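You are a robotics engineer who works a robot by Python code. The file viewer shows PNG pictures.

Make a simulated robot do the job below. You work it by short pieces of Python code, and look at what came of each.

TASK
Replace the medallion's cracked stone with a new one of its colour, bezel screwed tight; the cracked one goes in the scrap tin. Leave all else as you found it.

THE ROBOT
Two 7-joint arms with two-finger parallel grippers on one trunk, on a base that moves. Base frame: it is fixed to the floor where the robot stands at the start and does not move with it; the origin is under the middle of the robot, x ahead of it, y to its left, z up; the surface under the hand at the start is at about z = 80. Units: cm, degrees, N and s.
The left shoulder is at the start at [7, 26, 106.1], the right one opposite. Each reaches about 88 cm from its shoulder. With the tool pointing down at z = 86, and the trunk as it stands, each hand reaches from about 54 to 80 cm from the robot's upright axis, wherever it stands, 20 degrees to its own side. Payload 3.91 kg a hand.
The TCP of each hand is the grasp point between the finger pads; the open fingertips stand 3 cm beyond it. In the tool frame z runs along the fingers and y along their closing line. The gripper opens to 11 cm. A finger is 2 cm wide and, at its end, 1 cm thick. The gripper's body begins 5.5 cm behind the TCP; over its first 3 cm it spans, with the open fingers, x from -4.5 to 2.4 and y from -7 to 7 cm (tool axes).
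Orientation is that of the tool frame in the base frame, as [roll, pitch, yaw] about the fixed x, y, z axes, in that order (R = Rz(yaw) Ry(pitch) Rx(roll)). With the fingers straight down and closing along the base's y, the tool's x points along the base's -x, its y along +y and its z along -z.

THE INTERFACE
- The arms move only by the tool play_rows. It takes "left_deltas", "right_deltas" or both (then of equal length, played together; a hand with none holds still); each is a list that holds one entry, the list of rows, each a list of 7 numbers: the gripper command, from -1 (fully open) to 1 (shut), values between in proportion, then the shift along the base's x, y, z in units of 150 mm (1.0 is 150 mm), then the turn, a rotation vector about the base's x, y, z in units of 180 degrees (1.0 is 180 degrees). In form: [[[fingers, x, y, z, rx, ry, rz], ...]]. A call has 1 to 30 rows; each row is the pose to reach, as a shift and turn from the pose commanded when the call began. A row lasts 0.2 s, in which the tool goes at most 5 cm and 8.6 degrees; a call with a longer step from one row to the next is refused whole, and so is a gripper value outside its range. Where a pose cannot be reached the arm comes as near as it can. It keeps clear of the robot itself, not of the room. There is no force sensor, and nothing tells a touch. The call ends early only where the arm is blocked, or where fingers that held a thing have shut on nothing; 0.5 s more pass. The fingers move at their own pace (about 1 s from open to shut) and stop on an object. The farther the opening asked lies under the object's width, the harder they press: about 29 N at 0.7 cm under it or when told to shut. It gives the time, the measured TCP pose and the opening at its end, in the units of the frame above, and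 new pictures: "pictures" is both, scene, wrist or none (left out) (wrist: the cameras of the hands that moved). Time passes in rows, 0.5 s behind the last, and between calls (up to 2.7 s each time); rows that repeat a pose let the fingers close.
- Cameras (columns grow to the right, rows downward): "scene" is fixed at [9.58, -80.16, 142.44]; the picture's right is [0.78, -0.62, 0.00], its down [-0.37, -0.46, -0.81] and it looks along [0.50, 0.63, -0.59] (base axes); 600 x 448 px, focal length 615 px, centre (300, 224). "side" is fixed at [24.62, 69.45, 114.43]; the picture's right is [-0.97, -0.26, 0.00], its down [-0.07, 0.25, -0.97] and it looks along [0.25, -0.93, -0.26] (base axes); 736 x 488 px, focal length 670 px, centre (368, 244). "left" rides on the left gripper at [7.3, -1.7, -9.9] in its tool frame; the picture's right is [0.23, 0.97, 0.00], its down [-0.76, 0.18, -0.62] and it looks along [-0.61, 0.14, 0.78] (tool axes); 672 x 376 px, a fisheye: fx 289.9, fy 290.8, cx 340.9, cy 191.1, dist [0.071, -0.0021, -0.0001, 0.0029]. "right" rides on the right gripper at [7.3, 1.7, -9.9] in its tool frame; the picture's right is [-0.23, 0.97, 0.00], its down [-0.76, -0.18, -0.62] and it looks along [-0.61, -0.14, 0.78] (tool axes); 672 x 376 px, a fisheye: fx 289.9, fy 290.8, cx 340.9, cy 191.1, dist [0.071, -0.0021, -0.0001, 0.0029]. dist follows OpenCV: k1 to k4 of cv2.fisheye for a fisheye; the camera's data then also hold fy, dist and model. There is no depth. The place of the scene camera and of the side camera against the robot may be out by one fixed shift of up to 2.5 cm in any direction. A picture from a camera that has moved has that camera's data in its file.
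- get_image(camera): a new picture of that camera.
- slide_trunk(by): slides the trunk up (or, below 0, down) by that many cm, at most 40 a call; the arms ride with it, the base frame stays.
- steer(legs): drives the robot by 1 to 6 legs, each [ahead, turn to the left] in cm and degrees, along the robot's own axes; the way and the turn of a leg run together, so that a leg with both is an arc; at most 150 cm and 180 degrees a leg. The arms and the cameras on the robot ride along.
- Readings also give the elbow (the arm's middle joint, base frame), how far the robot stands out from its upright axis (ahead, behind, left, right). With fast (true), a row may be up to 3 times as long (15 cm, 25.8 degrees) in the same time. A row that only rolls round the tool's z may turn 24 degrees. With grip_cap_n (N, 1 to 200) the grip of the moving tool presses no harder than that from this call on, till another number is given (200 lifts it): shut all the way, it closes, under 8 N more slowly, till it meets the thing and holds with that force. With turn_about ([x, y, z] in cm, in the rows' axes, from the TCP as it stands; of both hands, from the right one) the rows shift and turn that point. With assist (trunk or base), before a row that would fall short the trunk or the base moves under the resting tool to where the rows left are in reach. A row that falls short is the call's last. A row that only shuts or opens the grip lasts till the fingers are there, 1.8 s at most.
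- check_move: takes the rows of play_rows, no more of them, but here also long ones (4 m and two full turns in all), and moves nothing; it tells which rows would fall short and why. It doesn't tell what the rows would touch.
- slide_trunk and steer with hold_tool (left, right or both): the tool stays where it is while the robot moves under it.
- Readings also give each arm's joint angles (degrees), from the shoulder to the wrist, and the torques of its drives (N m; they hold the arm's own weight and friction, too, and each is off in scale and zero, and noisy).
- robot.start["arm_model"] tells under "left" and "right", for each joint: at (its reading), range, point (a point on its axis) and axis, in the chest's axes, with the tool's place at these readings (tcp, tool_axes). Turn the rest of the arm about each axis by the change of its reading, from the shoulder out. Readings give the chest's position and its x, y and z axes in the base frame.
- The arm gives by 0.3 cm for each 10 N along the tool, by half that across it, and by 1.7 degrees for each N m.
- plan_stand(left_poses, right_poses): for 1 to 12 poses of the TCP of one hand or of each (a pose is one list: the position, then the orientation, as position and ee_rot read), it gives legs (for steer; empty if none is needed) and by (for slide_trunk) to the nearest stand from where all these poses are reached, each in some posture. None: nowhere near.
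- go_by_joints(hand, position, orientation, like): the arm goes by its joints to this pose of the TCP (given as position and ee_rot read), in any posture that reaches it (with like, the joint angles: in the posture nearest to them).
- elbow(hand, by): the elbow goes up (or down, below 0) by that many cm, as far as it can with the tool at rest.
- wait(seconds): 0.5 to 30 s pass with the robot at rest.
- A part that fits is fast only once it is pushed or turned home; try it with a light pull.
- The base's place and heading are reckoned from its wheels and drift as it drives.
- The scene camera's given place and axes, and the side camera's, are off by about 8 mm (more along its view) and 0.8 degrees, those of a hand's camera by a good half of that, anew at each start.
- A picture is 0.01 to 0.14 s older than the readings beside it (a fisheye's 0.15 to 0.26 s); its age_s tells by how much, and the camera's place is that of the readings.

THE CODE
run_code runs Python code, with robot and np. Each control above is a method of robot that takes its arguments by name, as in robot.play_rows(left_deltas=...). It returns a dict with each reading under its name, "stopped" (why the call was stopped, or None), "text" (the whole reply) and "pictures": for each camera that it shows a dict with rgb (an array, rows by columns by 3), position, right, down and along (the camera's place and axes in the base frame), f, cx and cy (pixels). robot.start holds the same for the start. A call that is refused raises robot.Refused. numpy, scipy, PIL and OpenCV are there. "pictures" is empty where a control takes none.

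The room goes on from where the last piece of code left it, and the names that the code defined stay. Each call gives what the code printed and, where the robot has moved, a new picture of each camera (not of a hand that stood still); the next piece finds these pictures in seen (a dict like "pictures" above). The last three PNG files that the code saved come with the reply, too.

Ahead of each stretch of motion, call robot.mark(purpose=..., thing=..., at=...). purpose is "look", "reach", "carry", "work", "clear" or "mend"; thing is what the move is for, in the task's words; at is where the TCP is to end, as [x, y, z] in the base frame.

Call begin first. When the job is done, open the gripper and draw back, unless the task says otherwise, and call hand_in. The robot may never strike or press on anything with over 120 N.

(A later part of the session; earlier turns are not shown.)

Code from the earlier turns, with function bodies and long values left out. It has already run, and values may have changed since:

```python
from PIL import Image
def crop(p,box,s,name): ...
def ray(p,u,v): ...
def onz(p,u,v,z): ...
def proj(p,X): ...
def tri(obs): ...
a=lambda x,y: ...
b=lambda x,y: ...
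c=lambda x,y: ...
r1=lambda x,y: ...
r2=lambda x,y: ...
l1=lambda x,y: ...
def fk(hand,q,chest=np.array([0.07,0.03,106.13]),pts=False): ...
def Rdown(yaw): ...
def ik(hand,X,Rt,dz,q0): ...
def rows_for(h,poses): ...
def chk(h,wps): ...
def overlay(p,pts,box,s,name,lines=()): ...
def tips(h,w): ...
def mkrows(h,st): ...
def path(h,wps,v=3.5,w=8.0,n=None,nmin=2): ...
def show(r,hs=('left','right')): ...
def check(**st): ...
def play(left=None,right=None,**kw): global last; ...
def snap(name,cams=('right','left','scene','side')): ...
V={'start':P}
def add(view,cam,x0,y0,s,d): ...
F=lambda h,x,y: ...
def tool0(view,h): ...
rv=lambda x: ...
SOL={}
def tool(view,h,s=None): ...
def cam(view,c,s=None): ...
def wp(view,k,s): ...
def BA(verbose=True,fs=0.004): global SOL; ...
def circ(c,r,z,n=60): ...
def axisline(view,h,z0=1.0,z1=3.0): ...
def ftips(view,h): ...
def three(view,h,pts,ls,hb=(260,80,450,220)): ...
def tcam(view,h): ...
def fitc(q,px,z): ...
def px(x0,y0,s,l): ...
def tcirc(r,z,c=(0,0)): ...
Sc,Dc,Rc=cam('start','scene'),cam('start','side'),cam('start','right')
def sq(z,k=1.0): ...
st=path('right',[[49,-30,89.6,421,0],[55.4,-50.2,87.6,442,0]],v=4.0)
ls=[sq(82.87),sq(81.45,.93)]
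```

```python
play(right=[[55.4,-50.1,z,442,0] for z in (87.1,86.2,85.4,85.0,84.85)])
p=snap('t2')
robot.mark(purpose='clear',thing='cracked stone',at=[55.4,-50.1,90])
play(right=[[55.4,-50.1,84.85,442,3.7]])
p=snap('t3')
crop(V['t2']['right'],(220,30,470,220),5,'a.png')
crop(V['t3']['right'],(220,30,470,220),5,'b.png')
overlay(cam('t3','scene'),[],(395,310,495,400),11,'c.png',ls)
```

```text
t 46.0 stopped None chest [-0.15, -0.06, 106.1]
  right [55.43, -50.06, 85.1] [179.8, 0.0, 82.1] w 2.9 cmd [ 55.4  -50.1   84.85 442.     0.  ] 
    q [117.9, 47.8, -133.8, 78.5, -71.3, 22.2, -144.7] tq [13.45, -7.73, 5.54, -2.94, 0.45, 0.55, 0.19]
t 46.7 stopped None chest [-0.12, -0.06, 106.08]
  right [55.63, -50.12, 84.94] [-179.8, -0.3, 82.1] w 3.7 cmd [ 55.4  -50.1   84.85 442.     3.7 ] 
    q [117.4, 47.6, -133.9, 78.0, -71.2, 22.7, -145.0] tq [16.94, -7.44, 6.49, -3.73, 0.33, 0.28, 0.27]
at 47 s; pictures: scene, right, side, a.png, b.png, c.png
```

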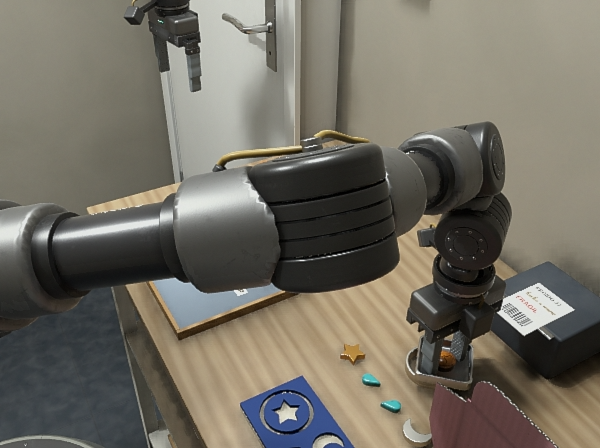

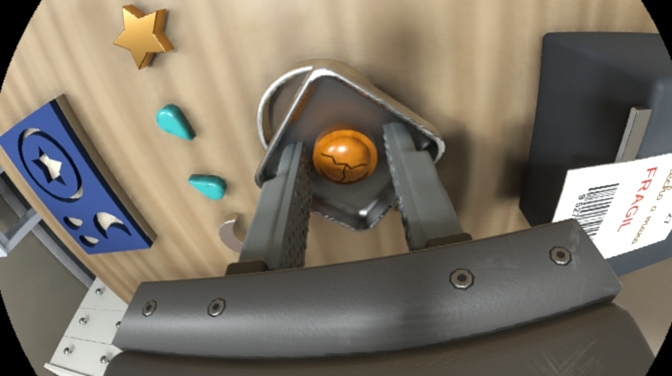

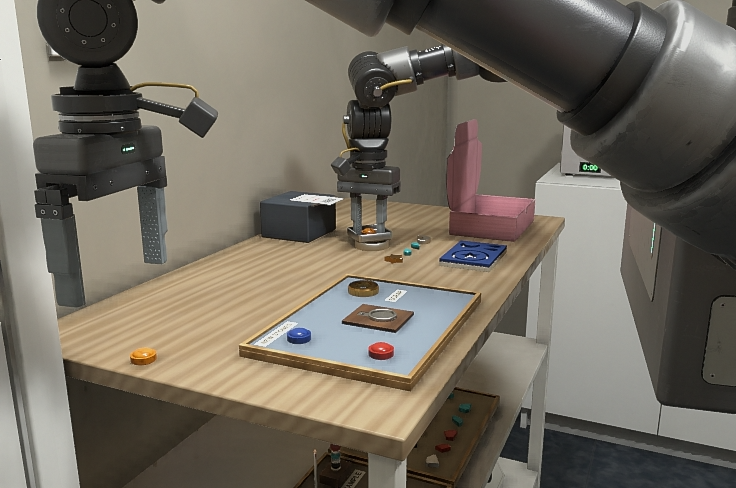

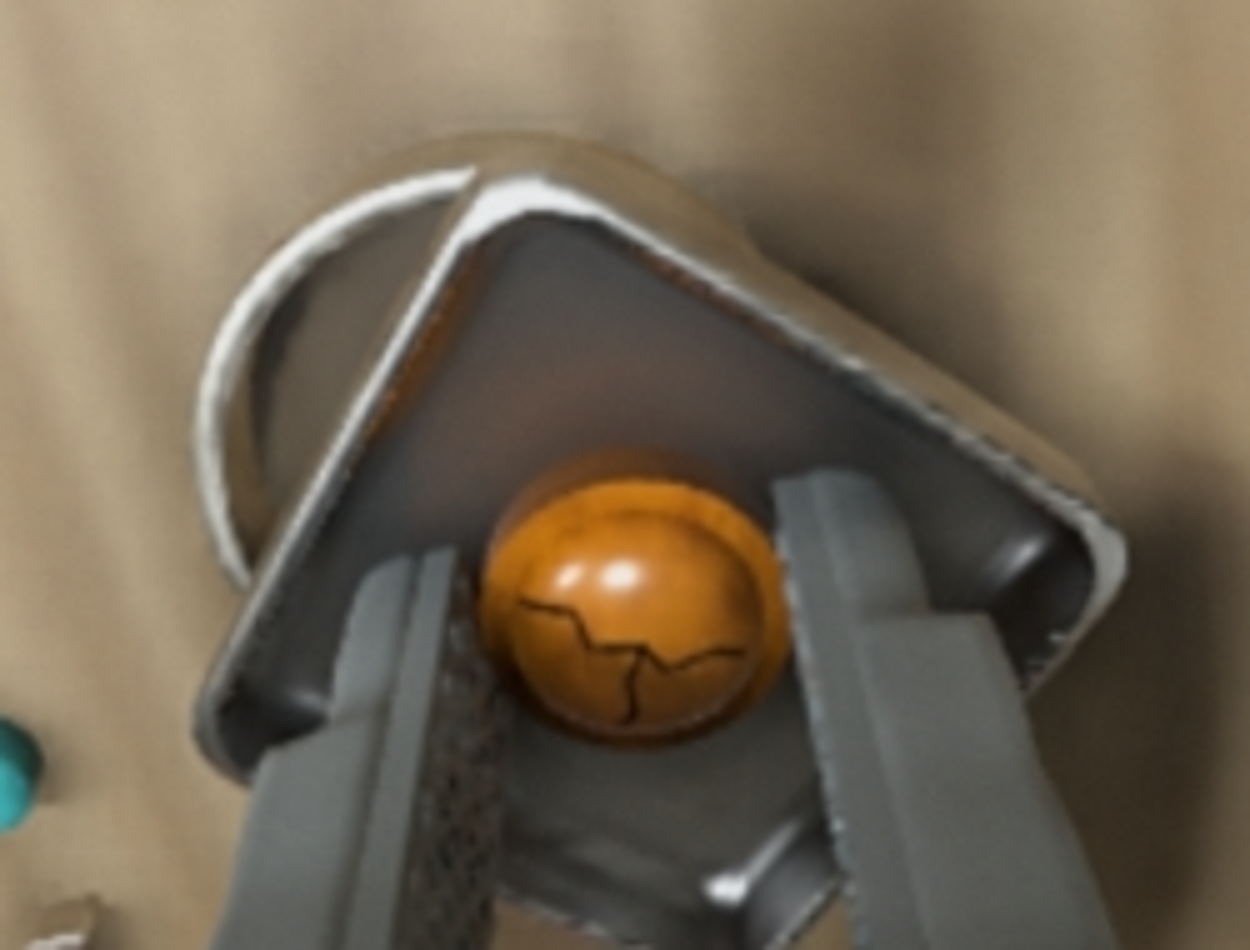

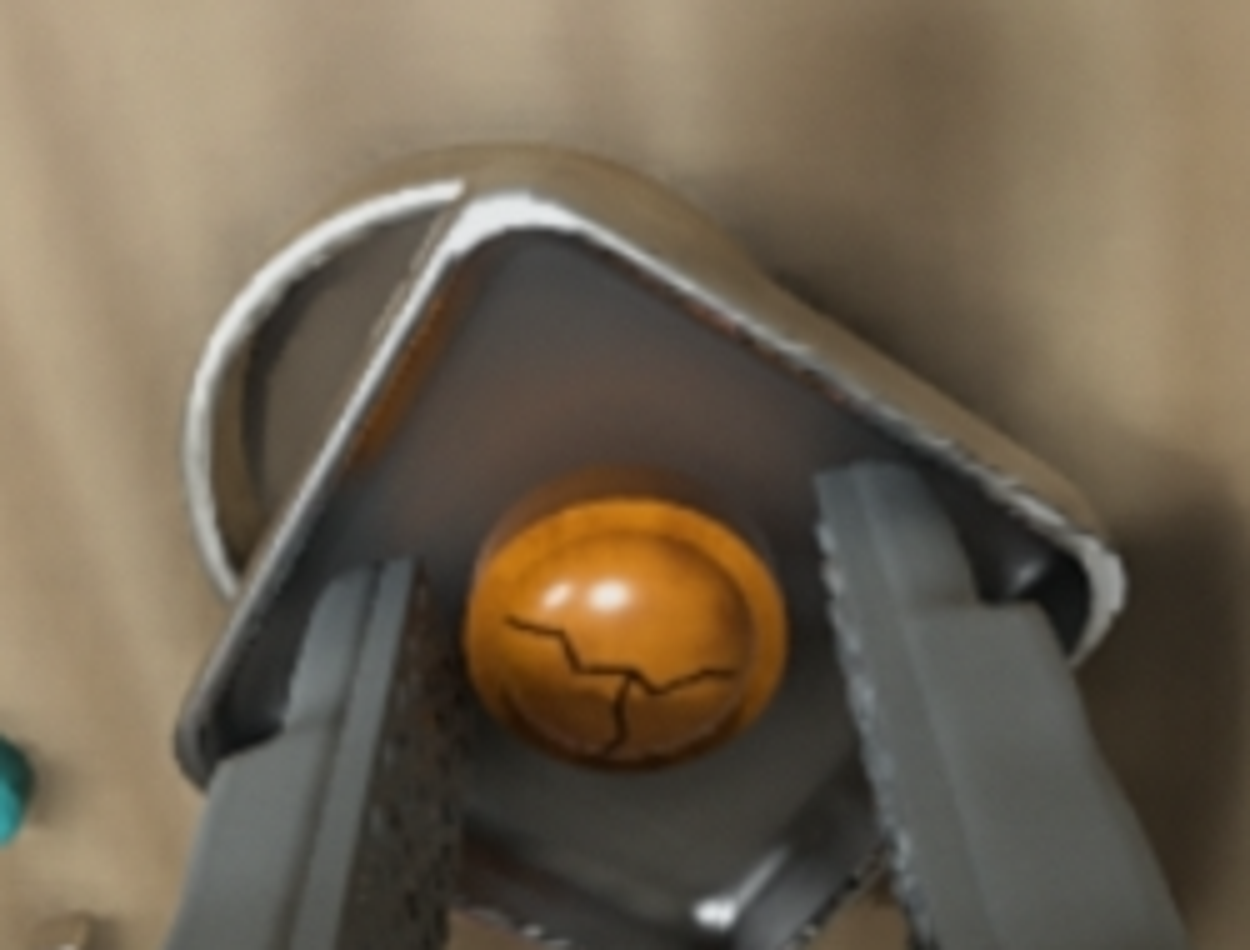

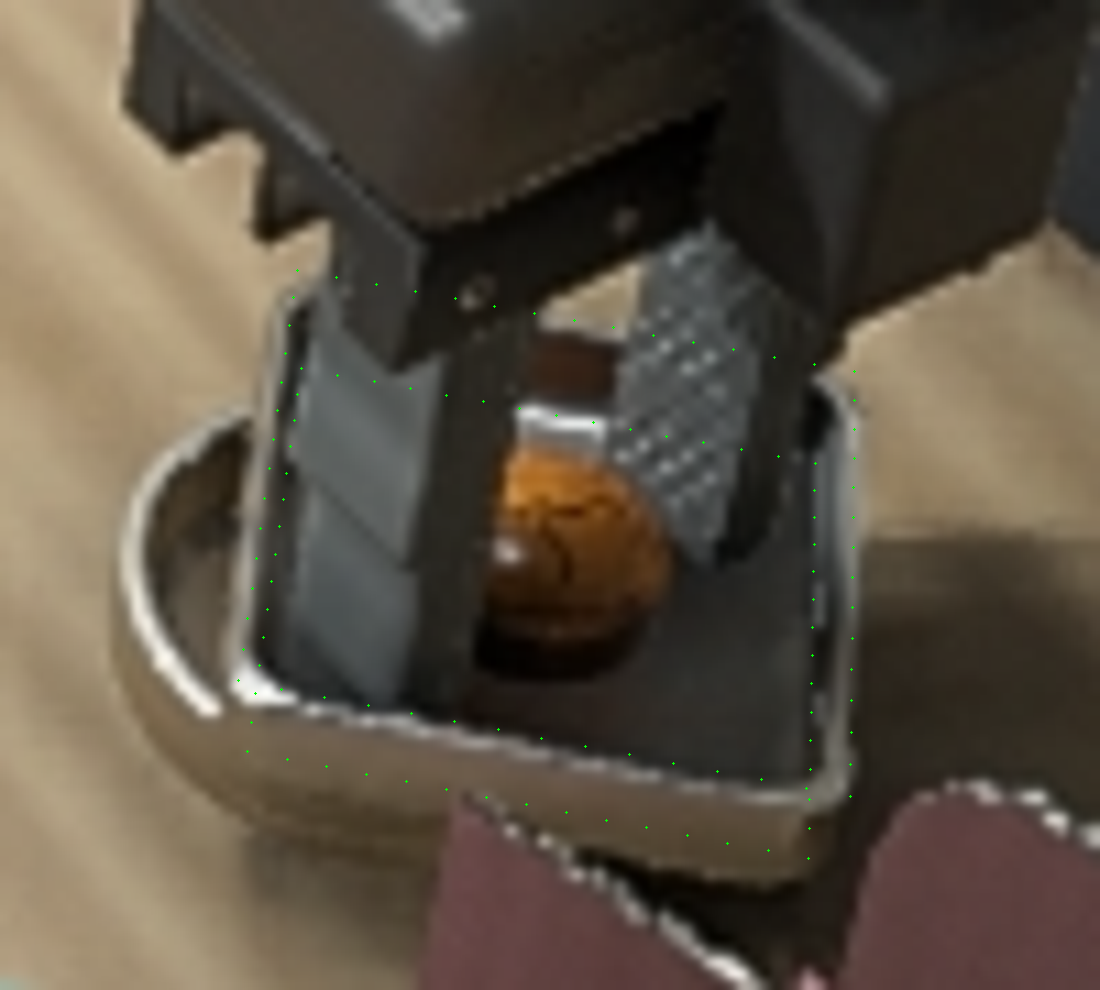

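```python
print('table back corner',onz(Sc,341,139,79.8))
sr=path('right',[[55.4,-50.1,87.5,442,3.7],[55,-45,90.5,450,5],[53.5,-35,91.5,465,6]],v=3.5)
sr[:,4]=np.where(sr[:,2]>88.5,6.0,3.7)
print(sr.round(1))
robot.mark(purpose='clear',thing='scrap tin',at=[53.5,-35,91.5])
play(right=sr)
robot.mark(purpose='reach',thing='new amber stone',at=[67.74,6.29,83.3])
sl=path('left',[[66.2,9,89.5,155,5.5],[67.74,6.29,86.0,150,4.6]],v=3.5)
check(left=sl)
play(left=sl)
p=snap('n1')
AMB=SOL[('P','am')]
ls=[circ(AMB,1.5,80.7),circ(AMB,1.5,79.8)]
overlay(cam('n1','left'),ftips('n1','left'),(230,60,440,210),7,'a.png',ls)
overlay(cam('n1','side'),ftips('n1','left'),(100,300,190,375),13,'b.png',ls)
overlay(cam('n1','scene'),ftips('n1','left'),(235,125,300,185),14,'c.png',ls)
```

```text
table back corner [87.66781983  6.10920646 79.8       ]
[[ 55.4 -50.1  85.4 442.    3.7]
 [ 55.4 -50.1  86.8 442.    3.7]
 [ 55.4 -49.6  88.4 442.7   3.7]
 [ 55.2 -47.   89.9 446.9   6. ]
 [ 54.9 -44.3  90.6 451.1   6. ]
 [ 54.6 -41.8  91.  454.9   6. ]
 [ 54.2 -39.1  91.3 458.9   6. ]
 [ 53.8 -36.9  91.5 462.2   6. ]
 [ 53.6 -35.5  91.5 464.3   6. ]
 [ 53.5 -35.   91.5 465.    6. ]]
t 49.0 stopped None chest [-0.1, -0.06, 106.08]
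  right [53.67, -35.05, 91.5] [-179.9, 0.1, 105.0] w 6.02 cmd [ 53.5 -35.   91.5 465.    6. ] 
    q [123.6, 39.6, -124.2, 97.9, -75.4, 23.5, -141.4] tq [15.94, -6.95, 7.0, -4.29, 0.35, 0.38, 0.25]
every row is in reach
t 51.5 stopped None chest [-0.1, -0.05, 106.11]
  left [67.74, 6.17, 86.2] [179.8, -0.1, 150.1] w 4.67 cmd [ 67.74   6.29  86.   150.     4.6 ] 
    q [106.4, -14.6, -144.8, 38.3, -59.5, 54.7, 120.6] tq [24.81, 1.09, -0.05, -5.95, -0.38, -0.43, -0.17]
at 52 s; pictures: scene, right, left, side, a.png, b.png, c.png
```

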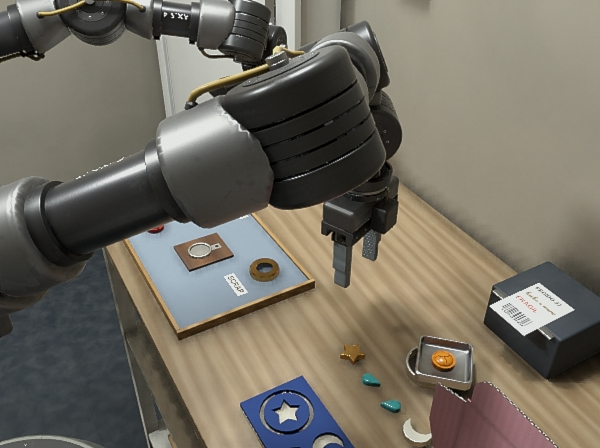

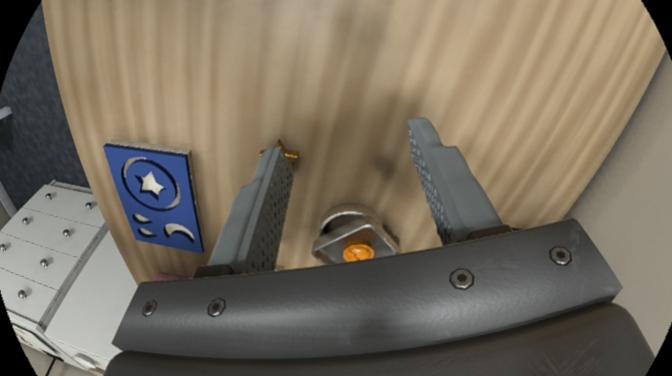

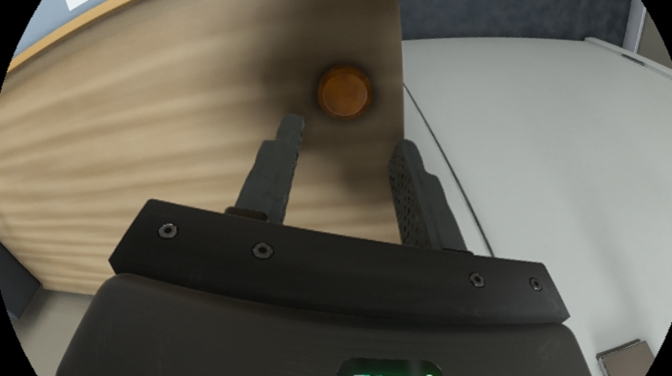

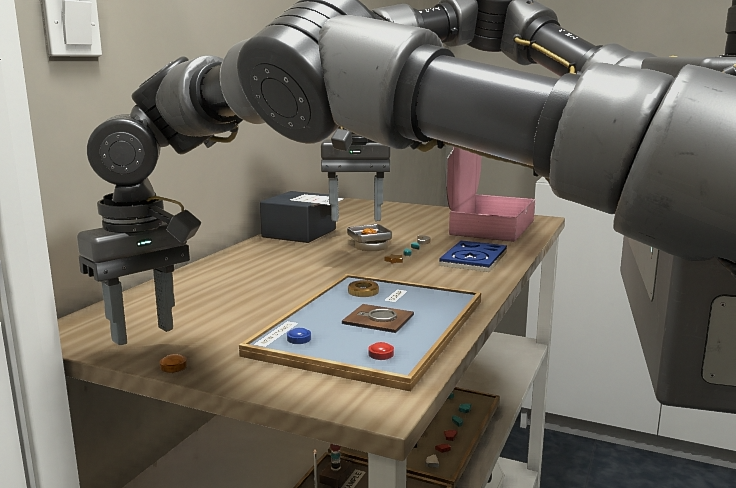

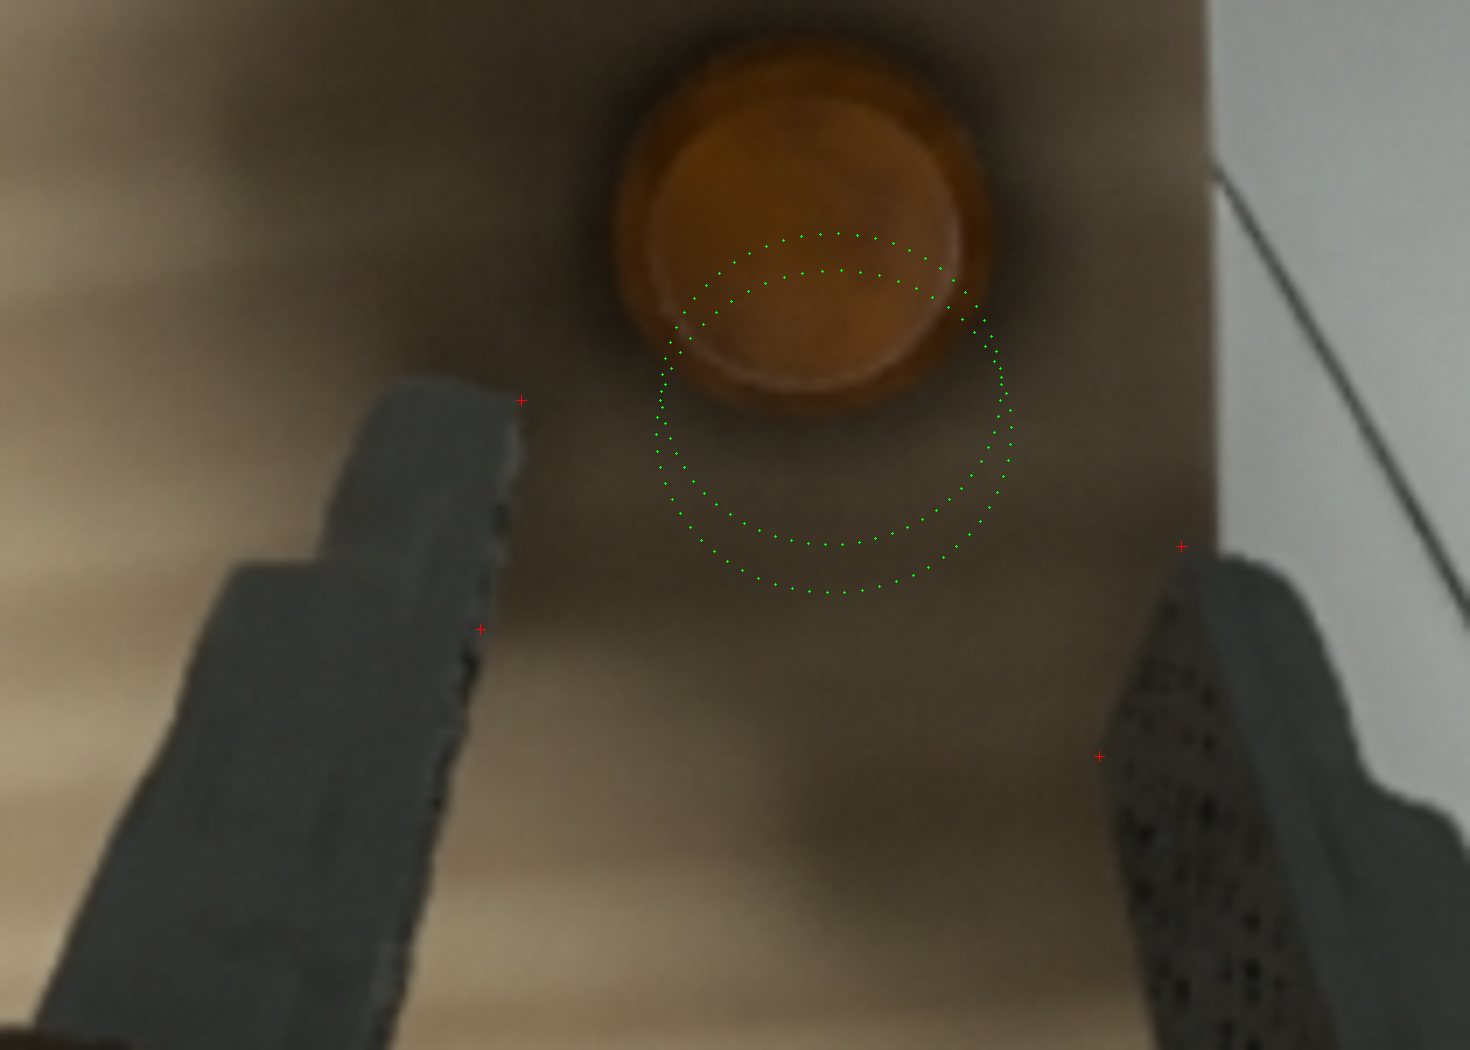

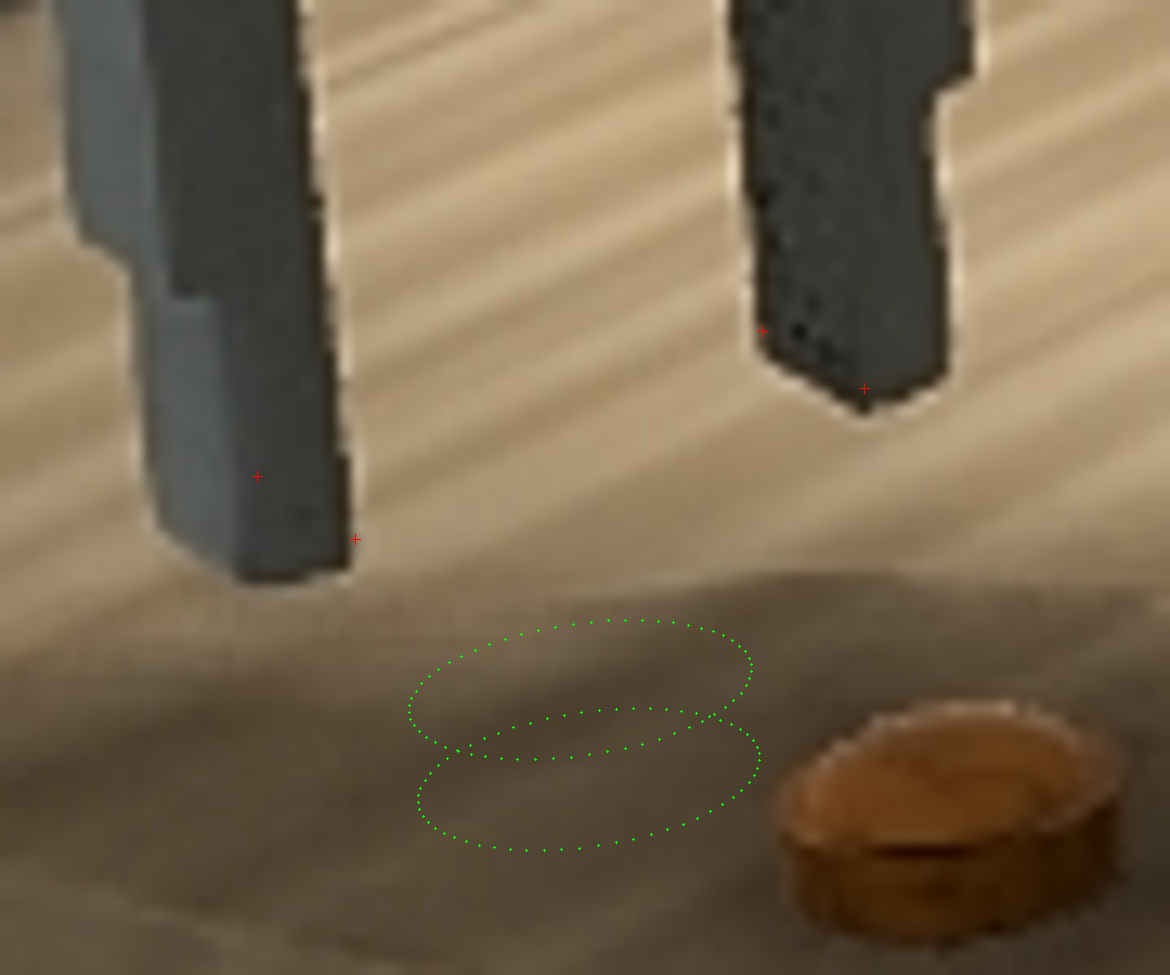

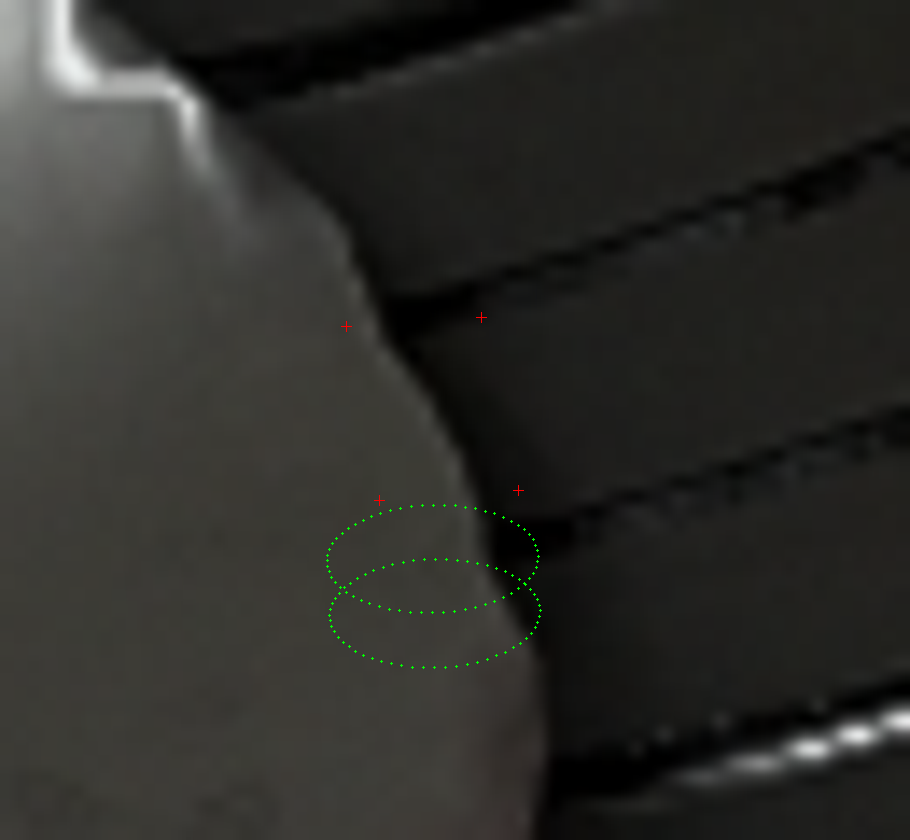

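```python
p=snap('n2')
for k in ('left','side'): print(k,V['n1'][k]['age_s'],p[k]['age_s'])
overlay(cam('n2','left'),ftips('n2','left'),(200,0,460,210),5.5,'a.png',ls)
overlay(cam('n2','side'),ftips('n2','left'),(100,300,240,400),10,'b.png',ls)
Image.fromarray(p['side']['rgb']).save('c.png')
```

```text
left 0.187 0.187
side 0.105 0.105
at 52 s; pictures: a.png, b.png, c.png
```

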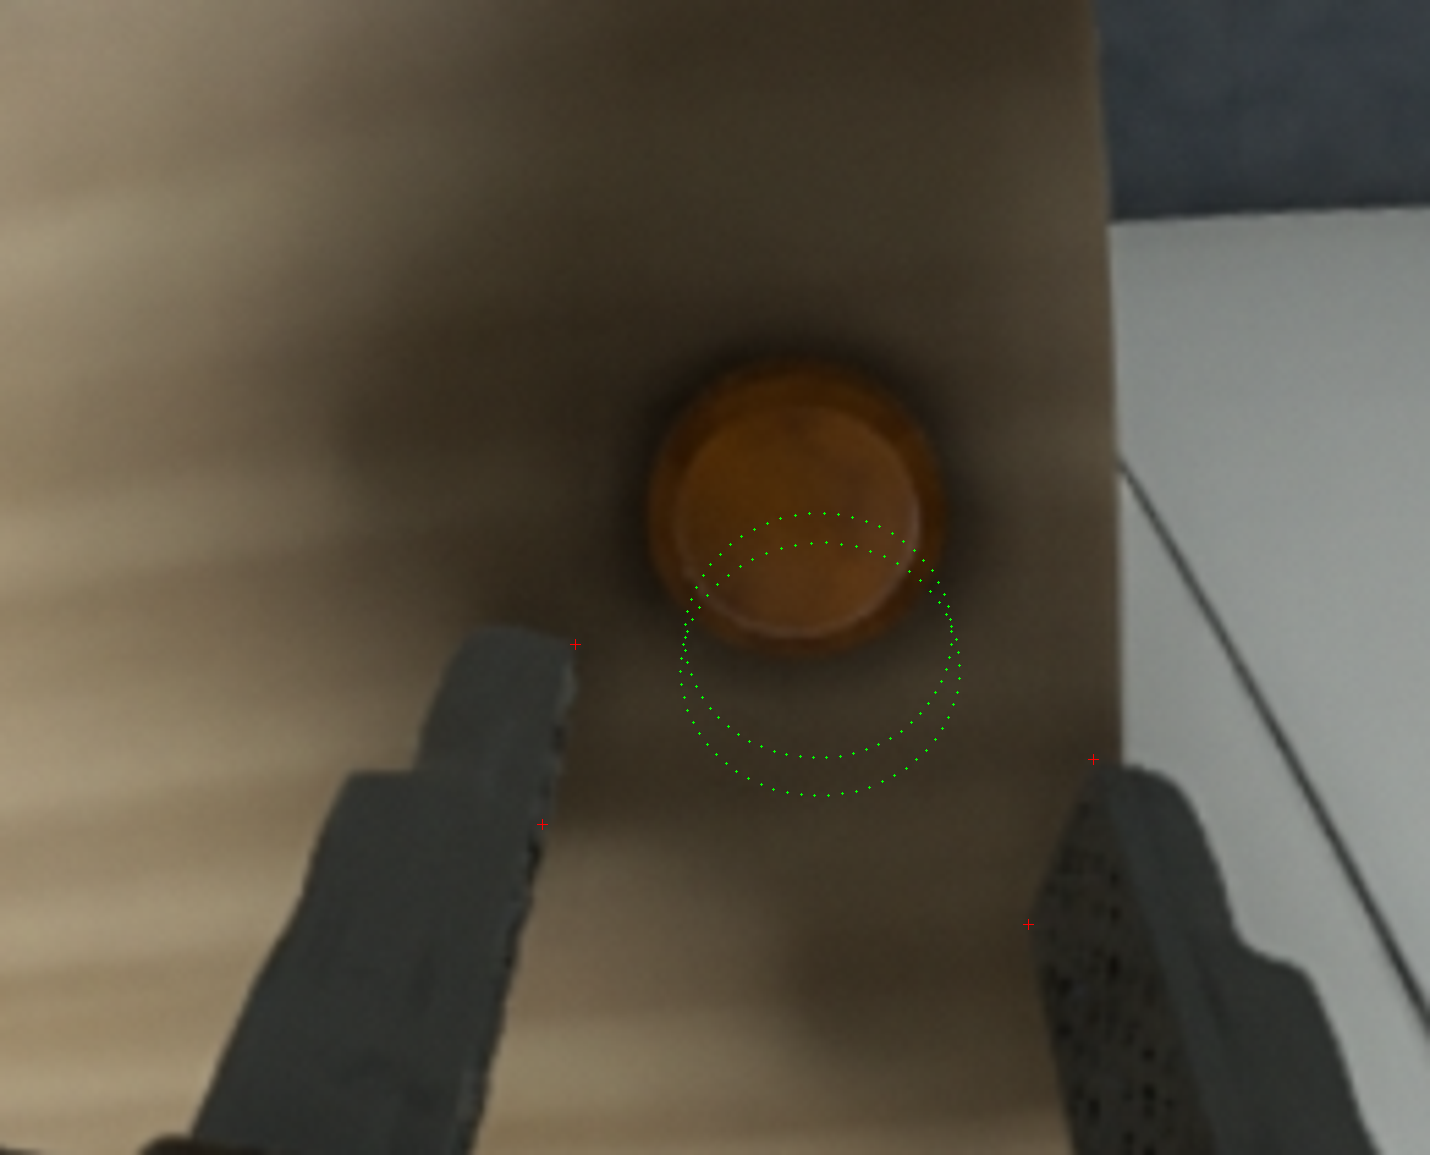

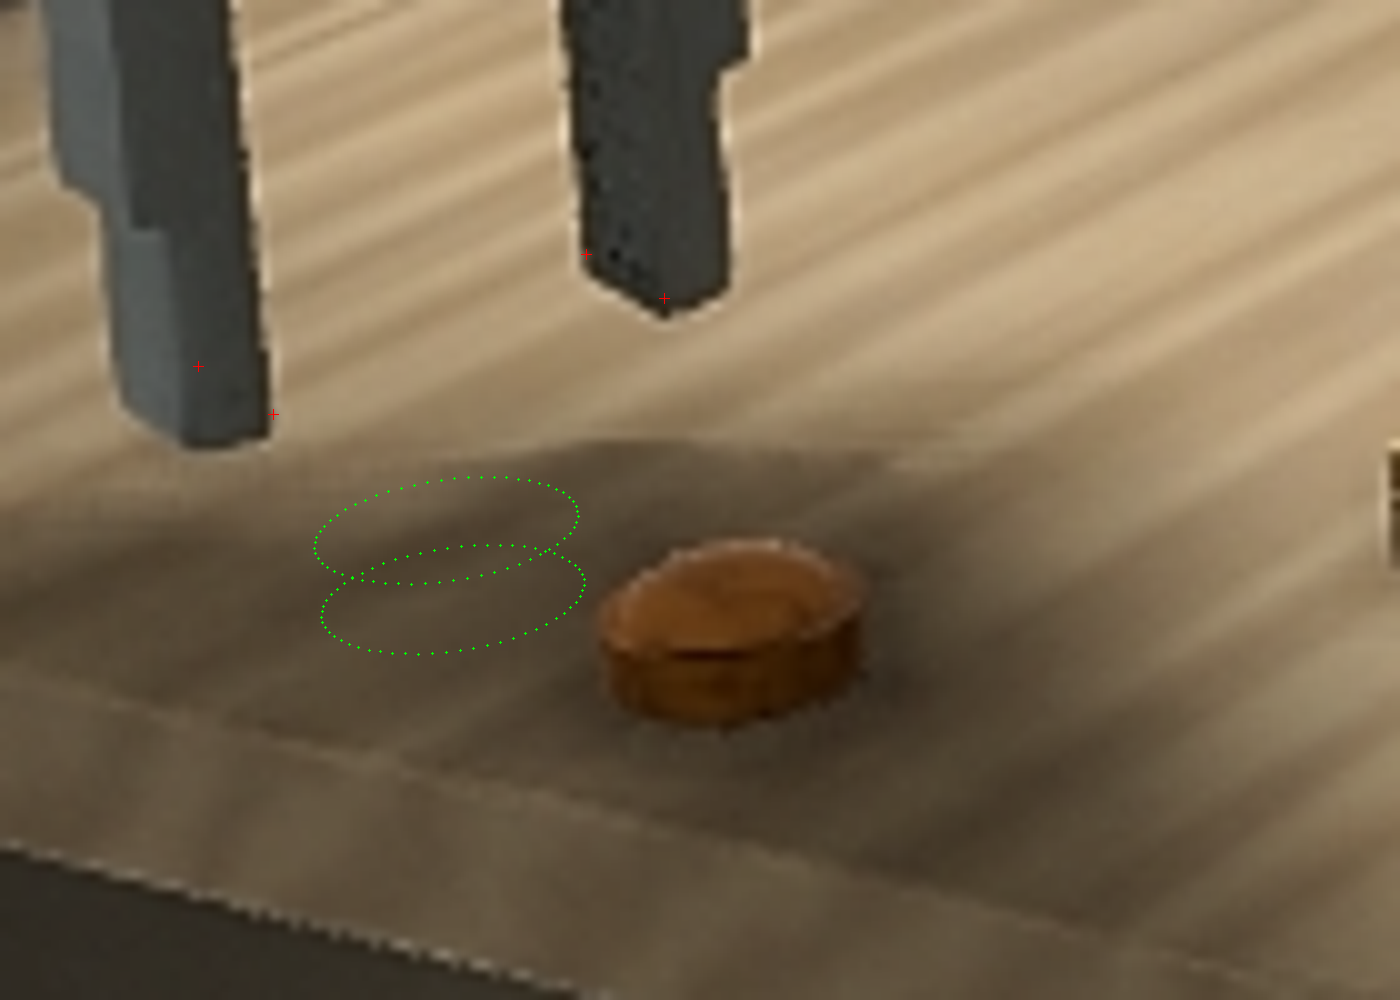

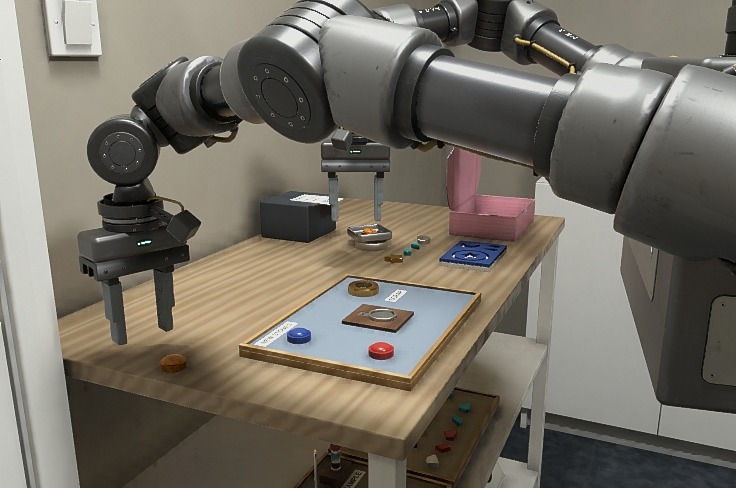

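```python
last=robot.wait(seconds=0.5);show(last,['left'])
p=snap('n3')
overlay(cam('n3','left'),ftips('n3','left'),(200,0,460,210),5.5,'a.png',ls)
overlay(cam('n3','side'),ftips('n3','left'),(100,300,240,400),10,'b.png',ls)
```

```text
t 52.0 stopped None chest [-0.1, -0.07, 106.11]
  left [67.74, 6.15, 86.19] [179.8, -0.1, 150.1] w 4.67 cmd [ 67.74   6.29  86.   150.     4.6 ] 
    q [106.5, -14.5, -144.7, 38.4, -59.5, 54.5, 120.6] tq [25.49, 2.22, 0.24, -5.52, -0.4, -0.27, -0.18]
at 52 s; pictures: scene, side, a.png, b.png
```

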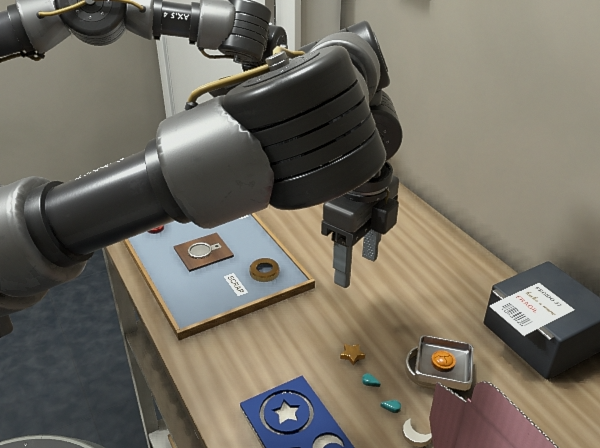

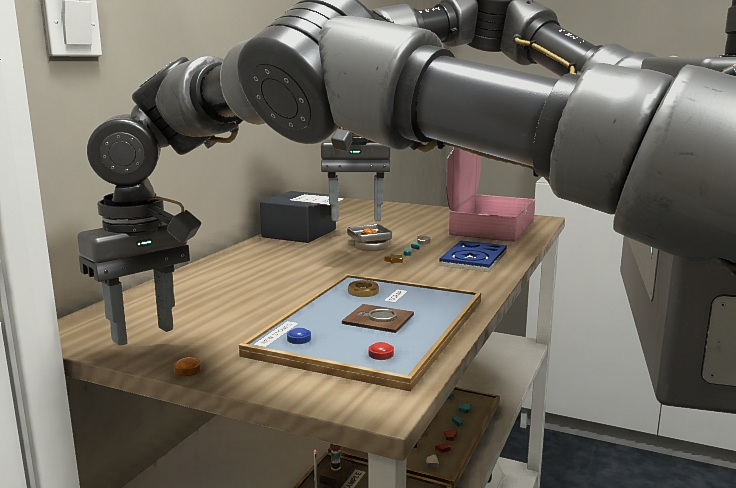

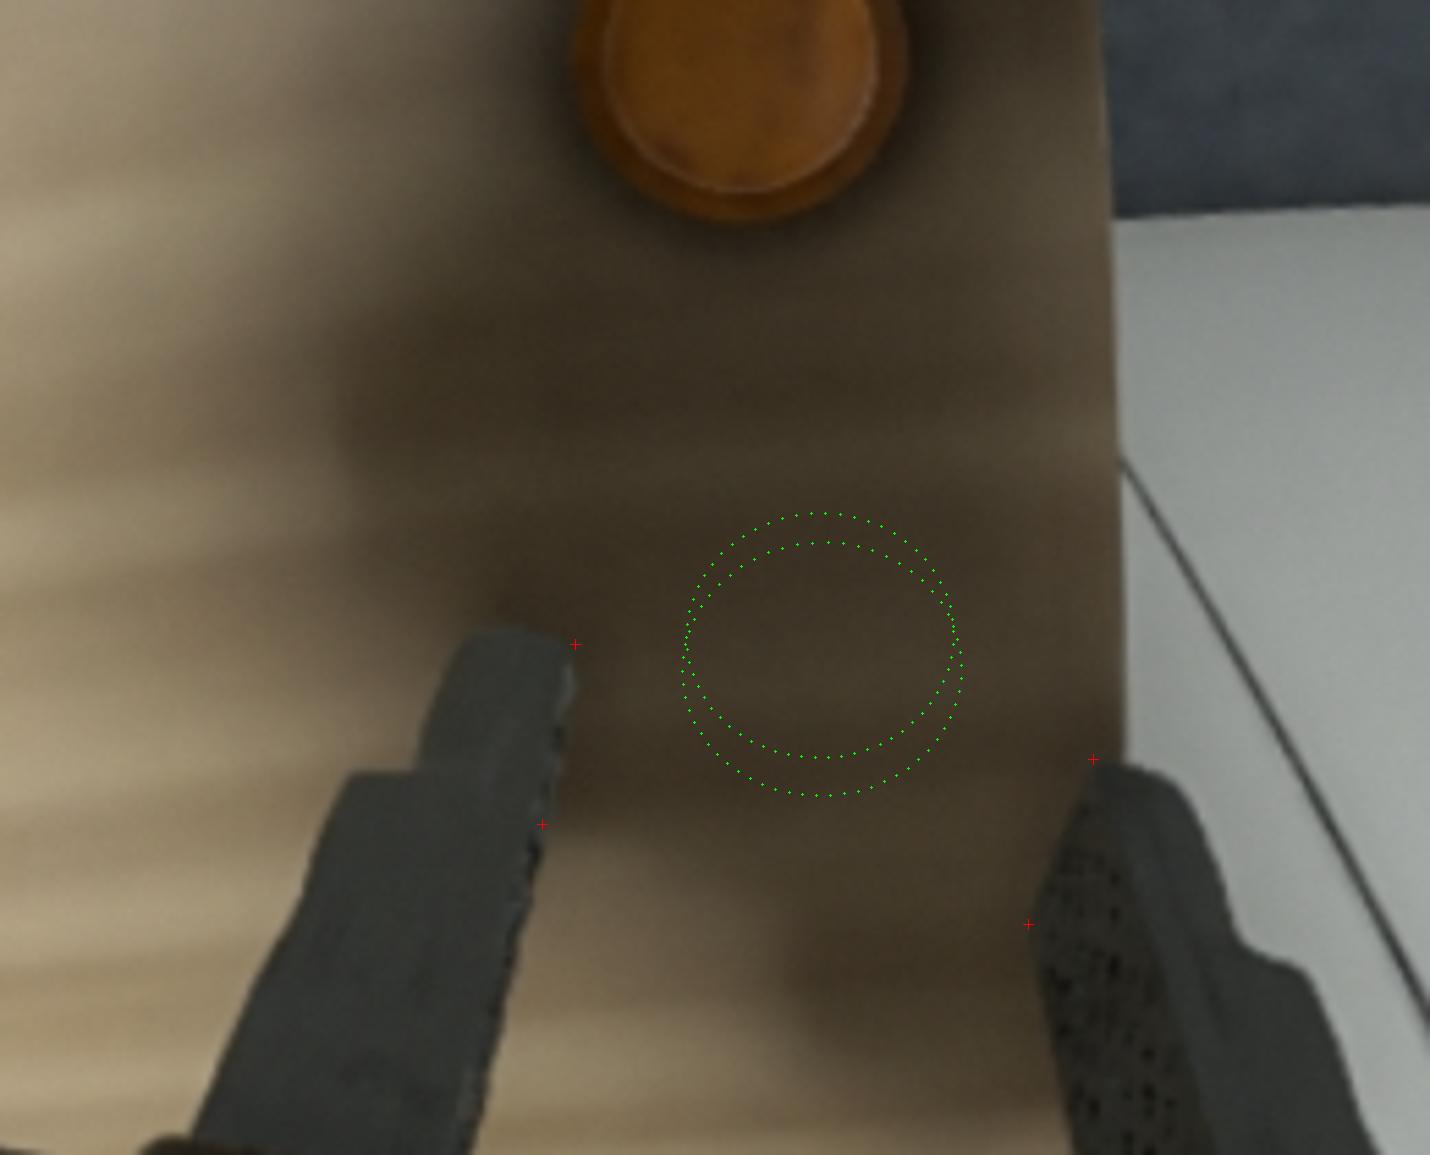

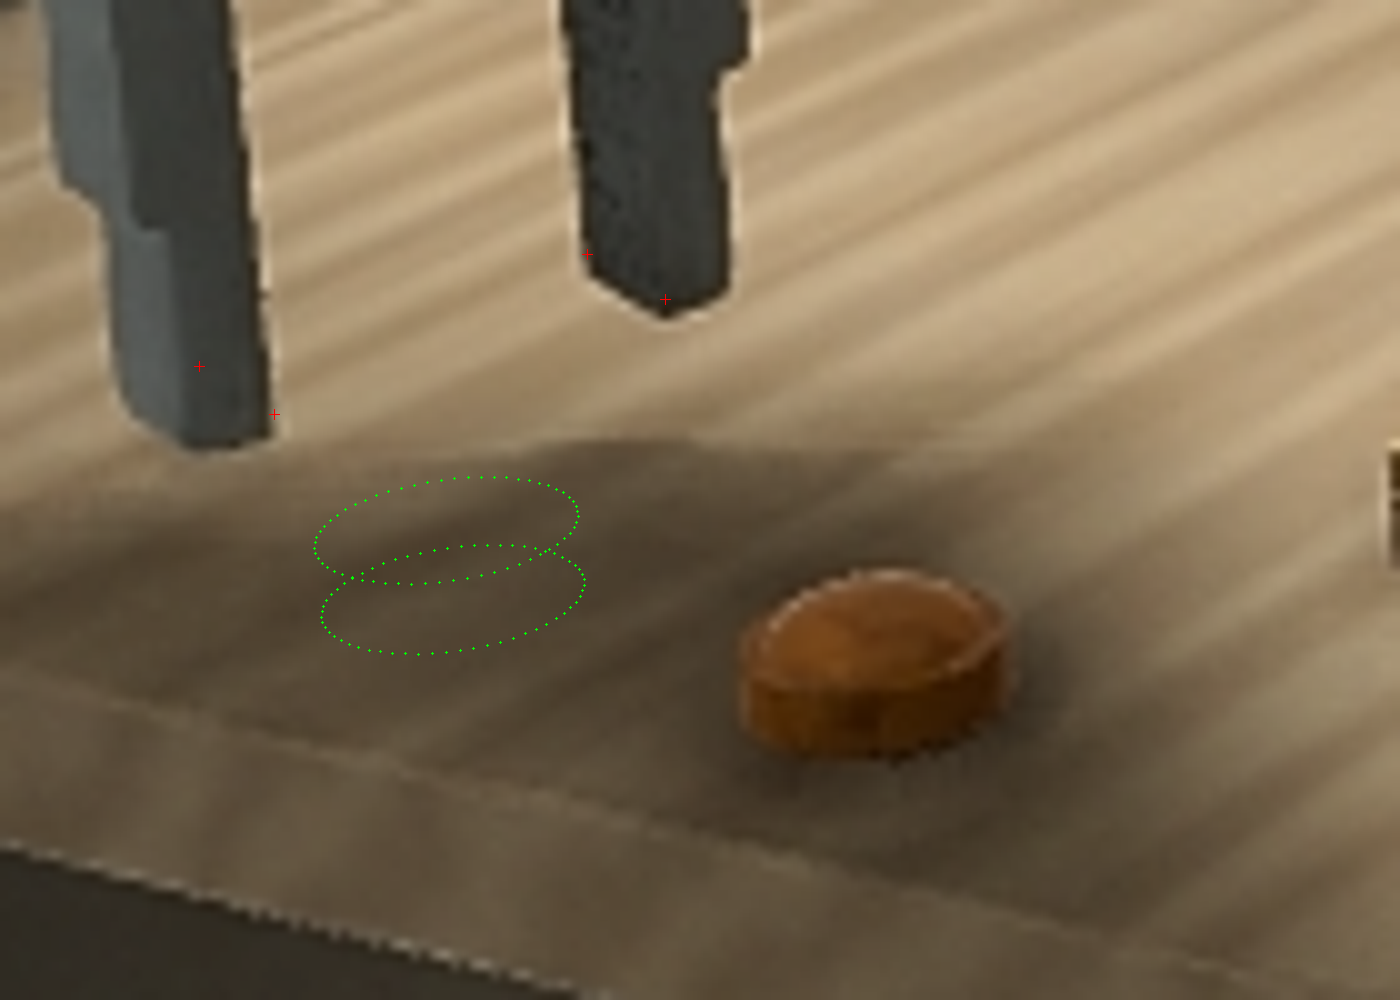

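```python
edge=px(200,0,5.5,[(573,50),(909,50),(742,224),(622,172),(861,172),(580,5),(902,5)])
for z in (80.7,80.85,81.0):
    print(z,fitc(cam('n3','left'),edge,z), onz(cam('n3','side'),100+87.7-.5,300+64.0-.5,z))
print(tri([(cam('n3','side'),100+87.7-.5,300+64.0-.5),(cam('n3','left'),200+741/5.5-.5,55/5.5-.5)]))
print('finger', [onz(cam('n3','side'),100+66.5-.5,300+31.7-.5,z) for z in (83.0,83.1,83.2)], ftips('n3','left')[2])
```

```text
80.7 (array([61.482,  7.298]), np.float64(1.528), np.float64(0.008)) [61.26341134  7.55589603 80.7       ]
80.85 (array([61.473,  7.304]), np.float64(1.513), np.float64(0.008)) [61.09330576  7.82986725 80.85      ]
81.0 (array([61.464,  7.31 ]), np.float64(1.498), np.float64(0.008)) [60.92320019  8.10383847 81.        ]
(array([61.44,  7.3 , 80.55]), [0.02, 0.02])
finger [array([65.63661857,  4.61248612, 83.        ]), array([65.50135106,  4.81750725, 83.1       ]), array([65.36608356,  5.02252839, 83.2       ])] [65.67667016  4.50784127 83.18507733]
at 52 s; pictures: none, as the robot has not moved
```

```python
robot.mark(purpose='reach',thing='new amber stone',at=[61.48,7.35,83.25])
sl=path('left',[[62.3,7.28,85.3,150,4.6],[61.48,7.42,83.22,150,4.6]],v=2.2)
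print(sl.round(2))
play(left=sl)
p=snap('n4')
AMB=np.array([61.45,7.3,80.56])
overlay(tcam('n4','left'),[[0,0,2.6]],(240,70,450,220),7,'a.png',[tcirc(1.52,2.6),tcirc(1.52,3.45)])
overlay(cam('n4','side'),ftips('n4','left'),(140,325,240,395),14,'b.png',[circ(AMB,1.52,80.56),circ(AMB,1.52,79.72)])
```

```text
[[ 67.14   6.4   86.   150.     4.6 ]
 [ 65.51   6.7   85.93 150.     4.6 ]
 [ 63.38   7.09  85.65 150.     4.6 ]
 [ 62.06   7.32  85.06 150.     4.6 ]
 [ 61.58   7.4   83.73 150.     4.6 ]
 [ 61.48   7.42  83.22 150.     4.6 ]]
t 53.5 stopped None chest [-0.08, -0.07, 106.09]
  left [61.5, 7.43, 83.29] [179.8, -0.1, 150.1] w 4.67 cmd [ 61.48   7.42  83.22 150.     4.6 ] 
    q [107.1, -0.3, -121.3, 66.7, -67.5, 27.7, 128.0] tq [23.95, -0.53, 3.36, -4.11, -0.35, -0.27, -0.26]
at 54 s; pictures: scene, left, side, a.png, b.png
```

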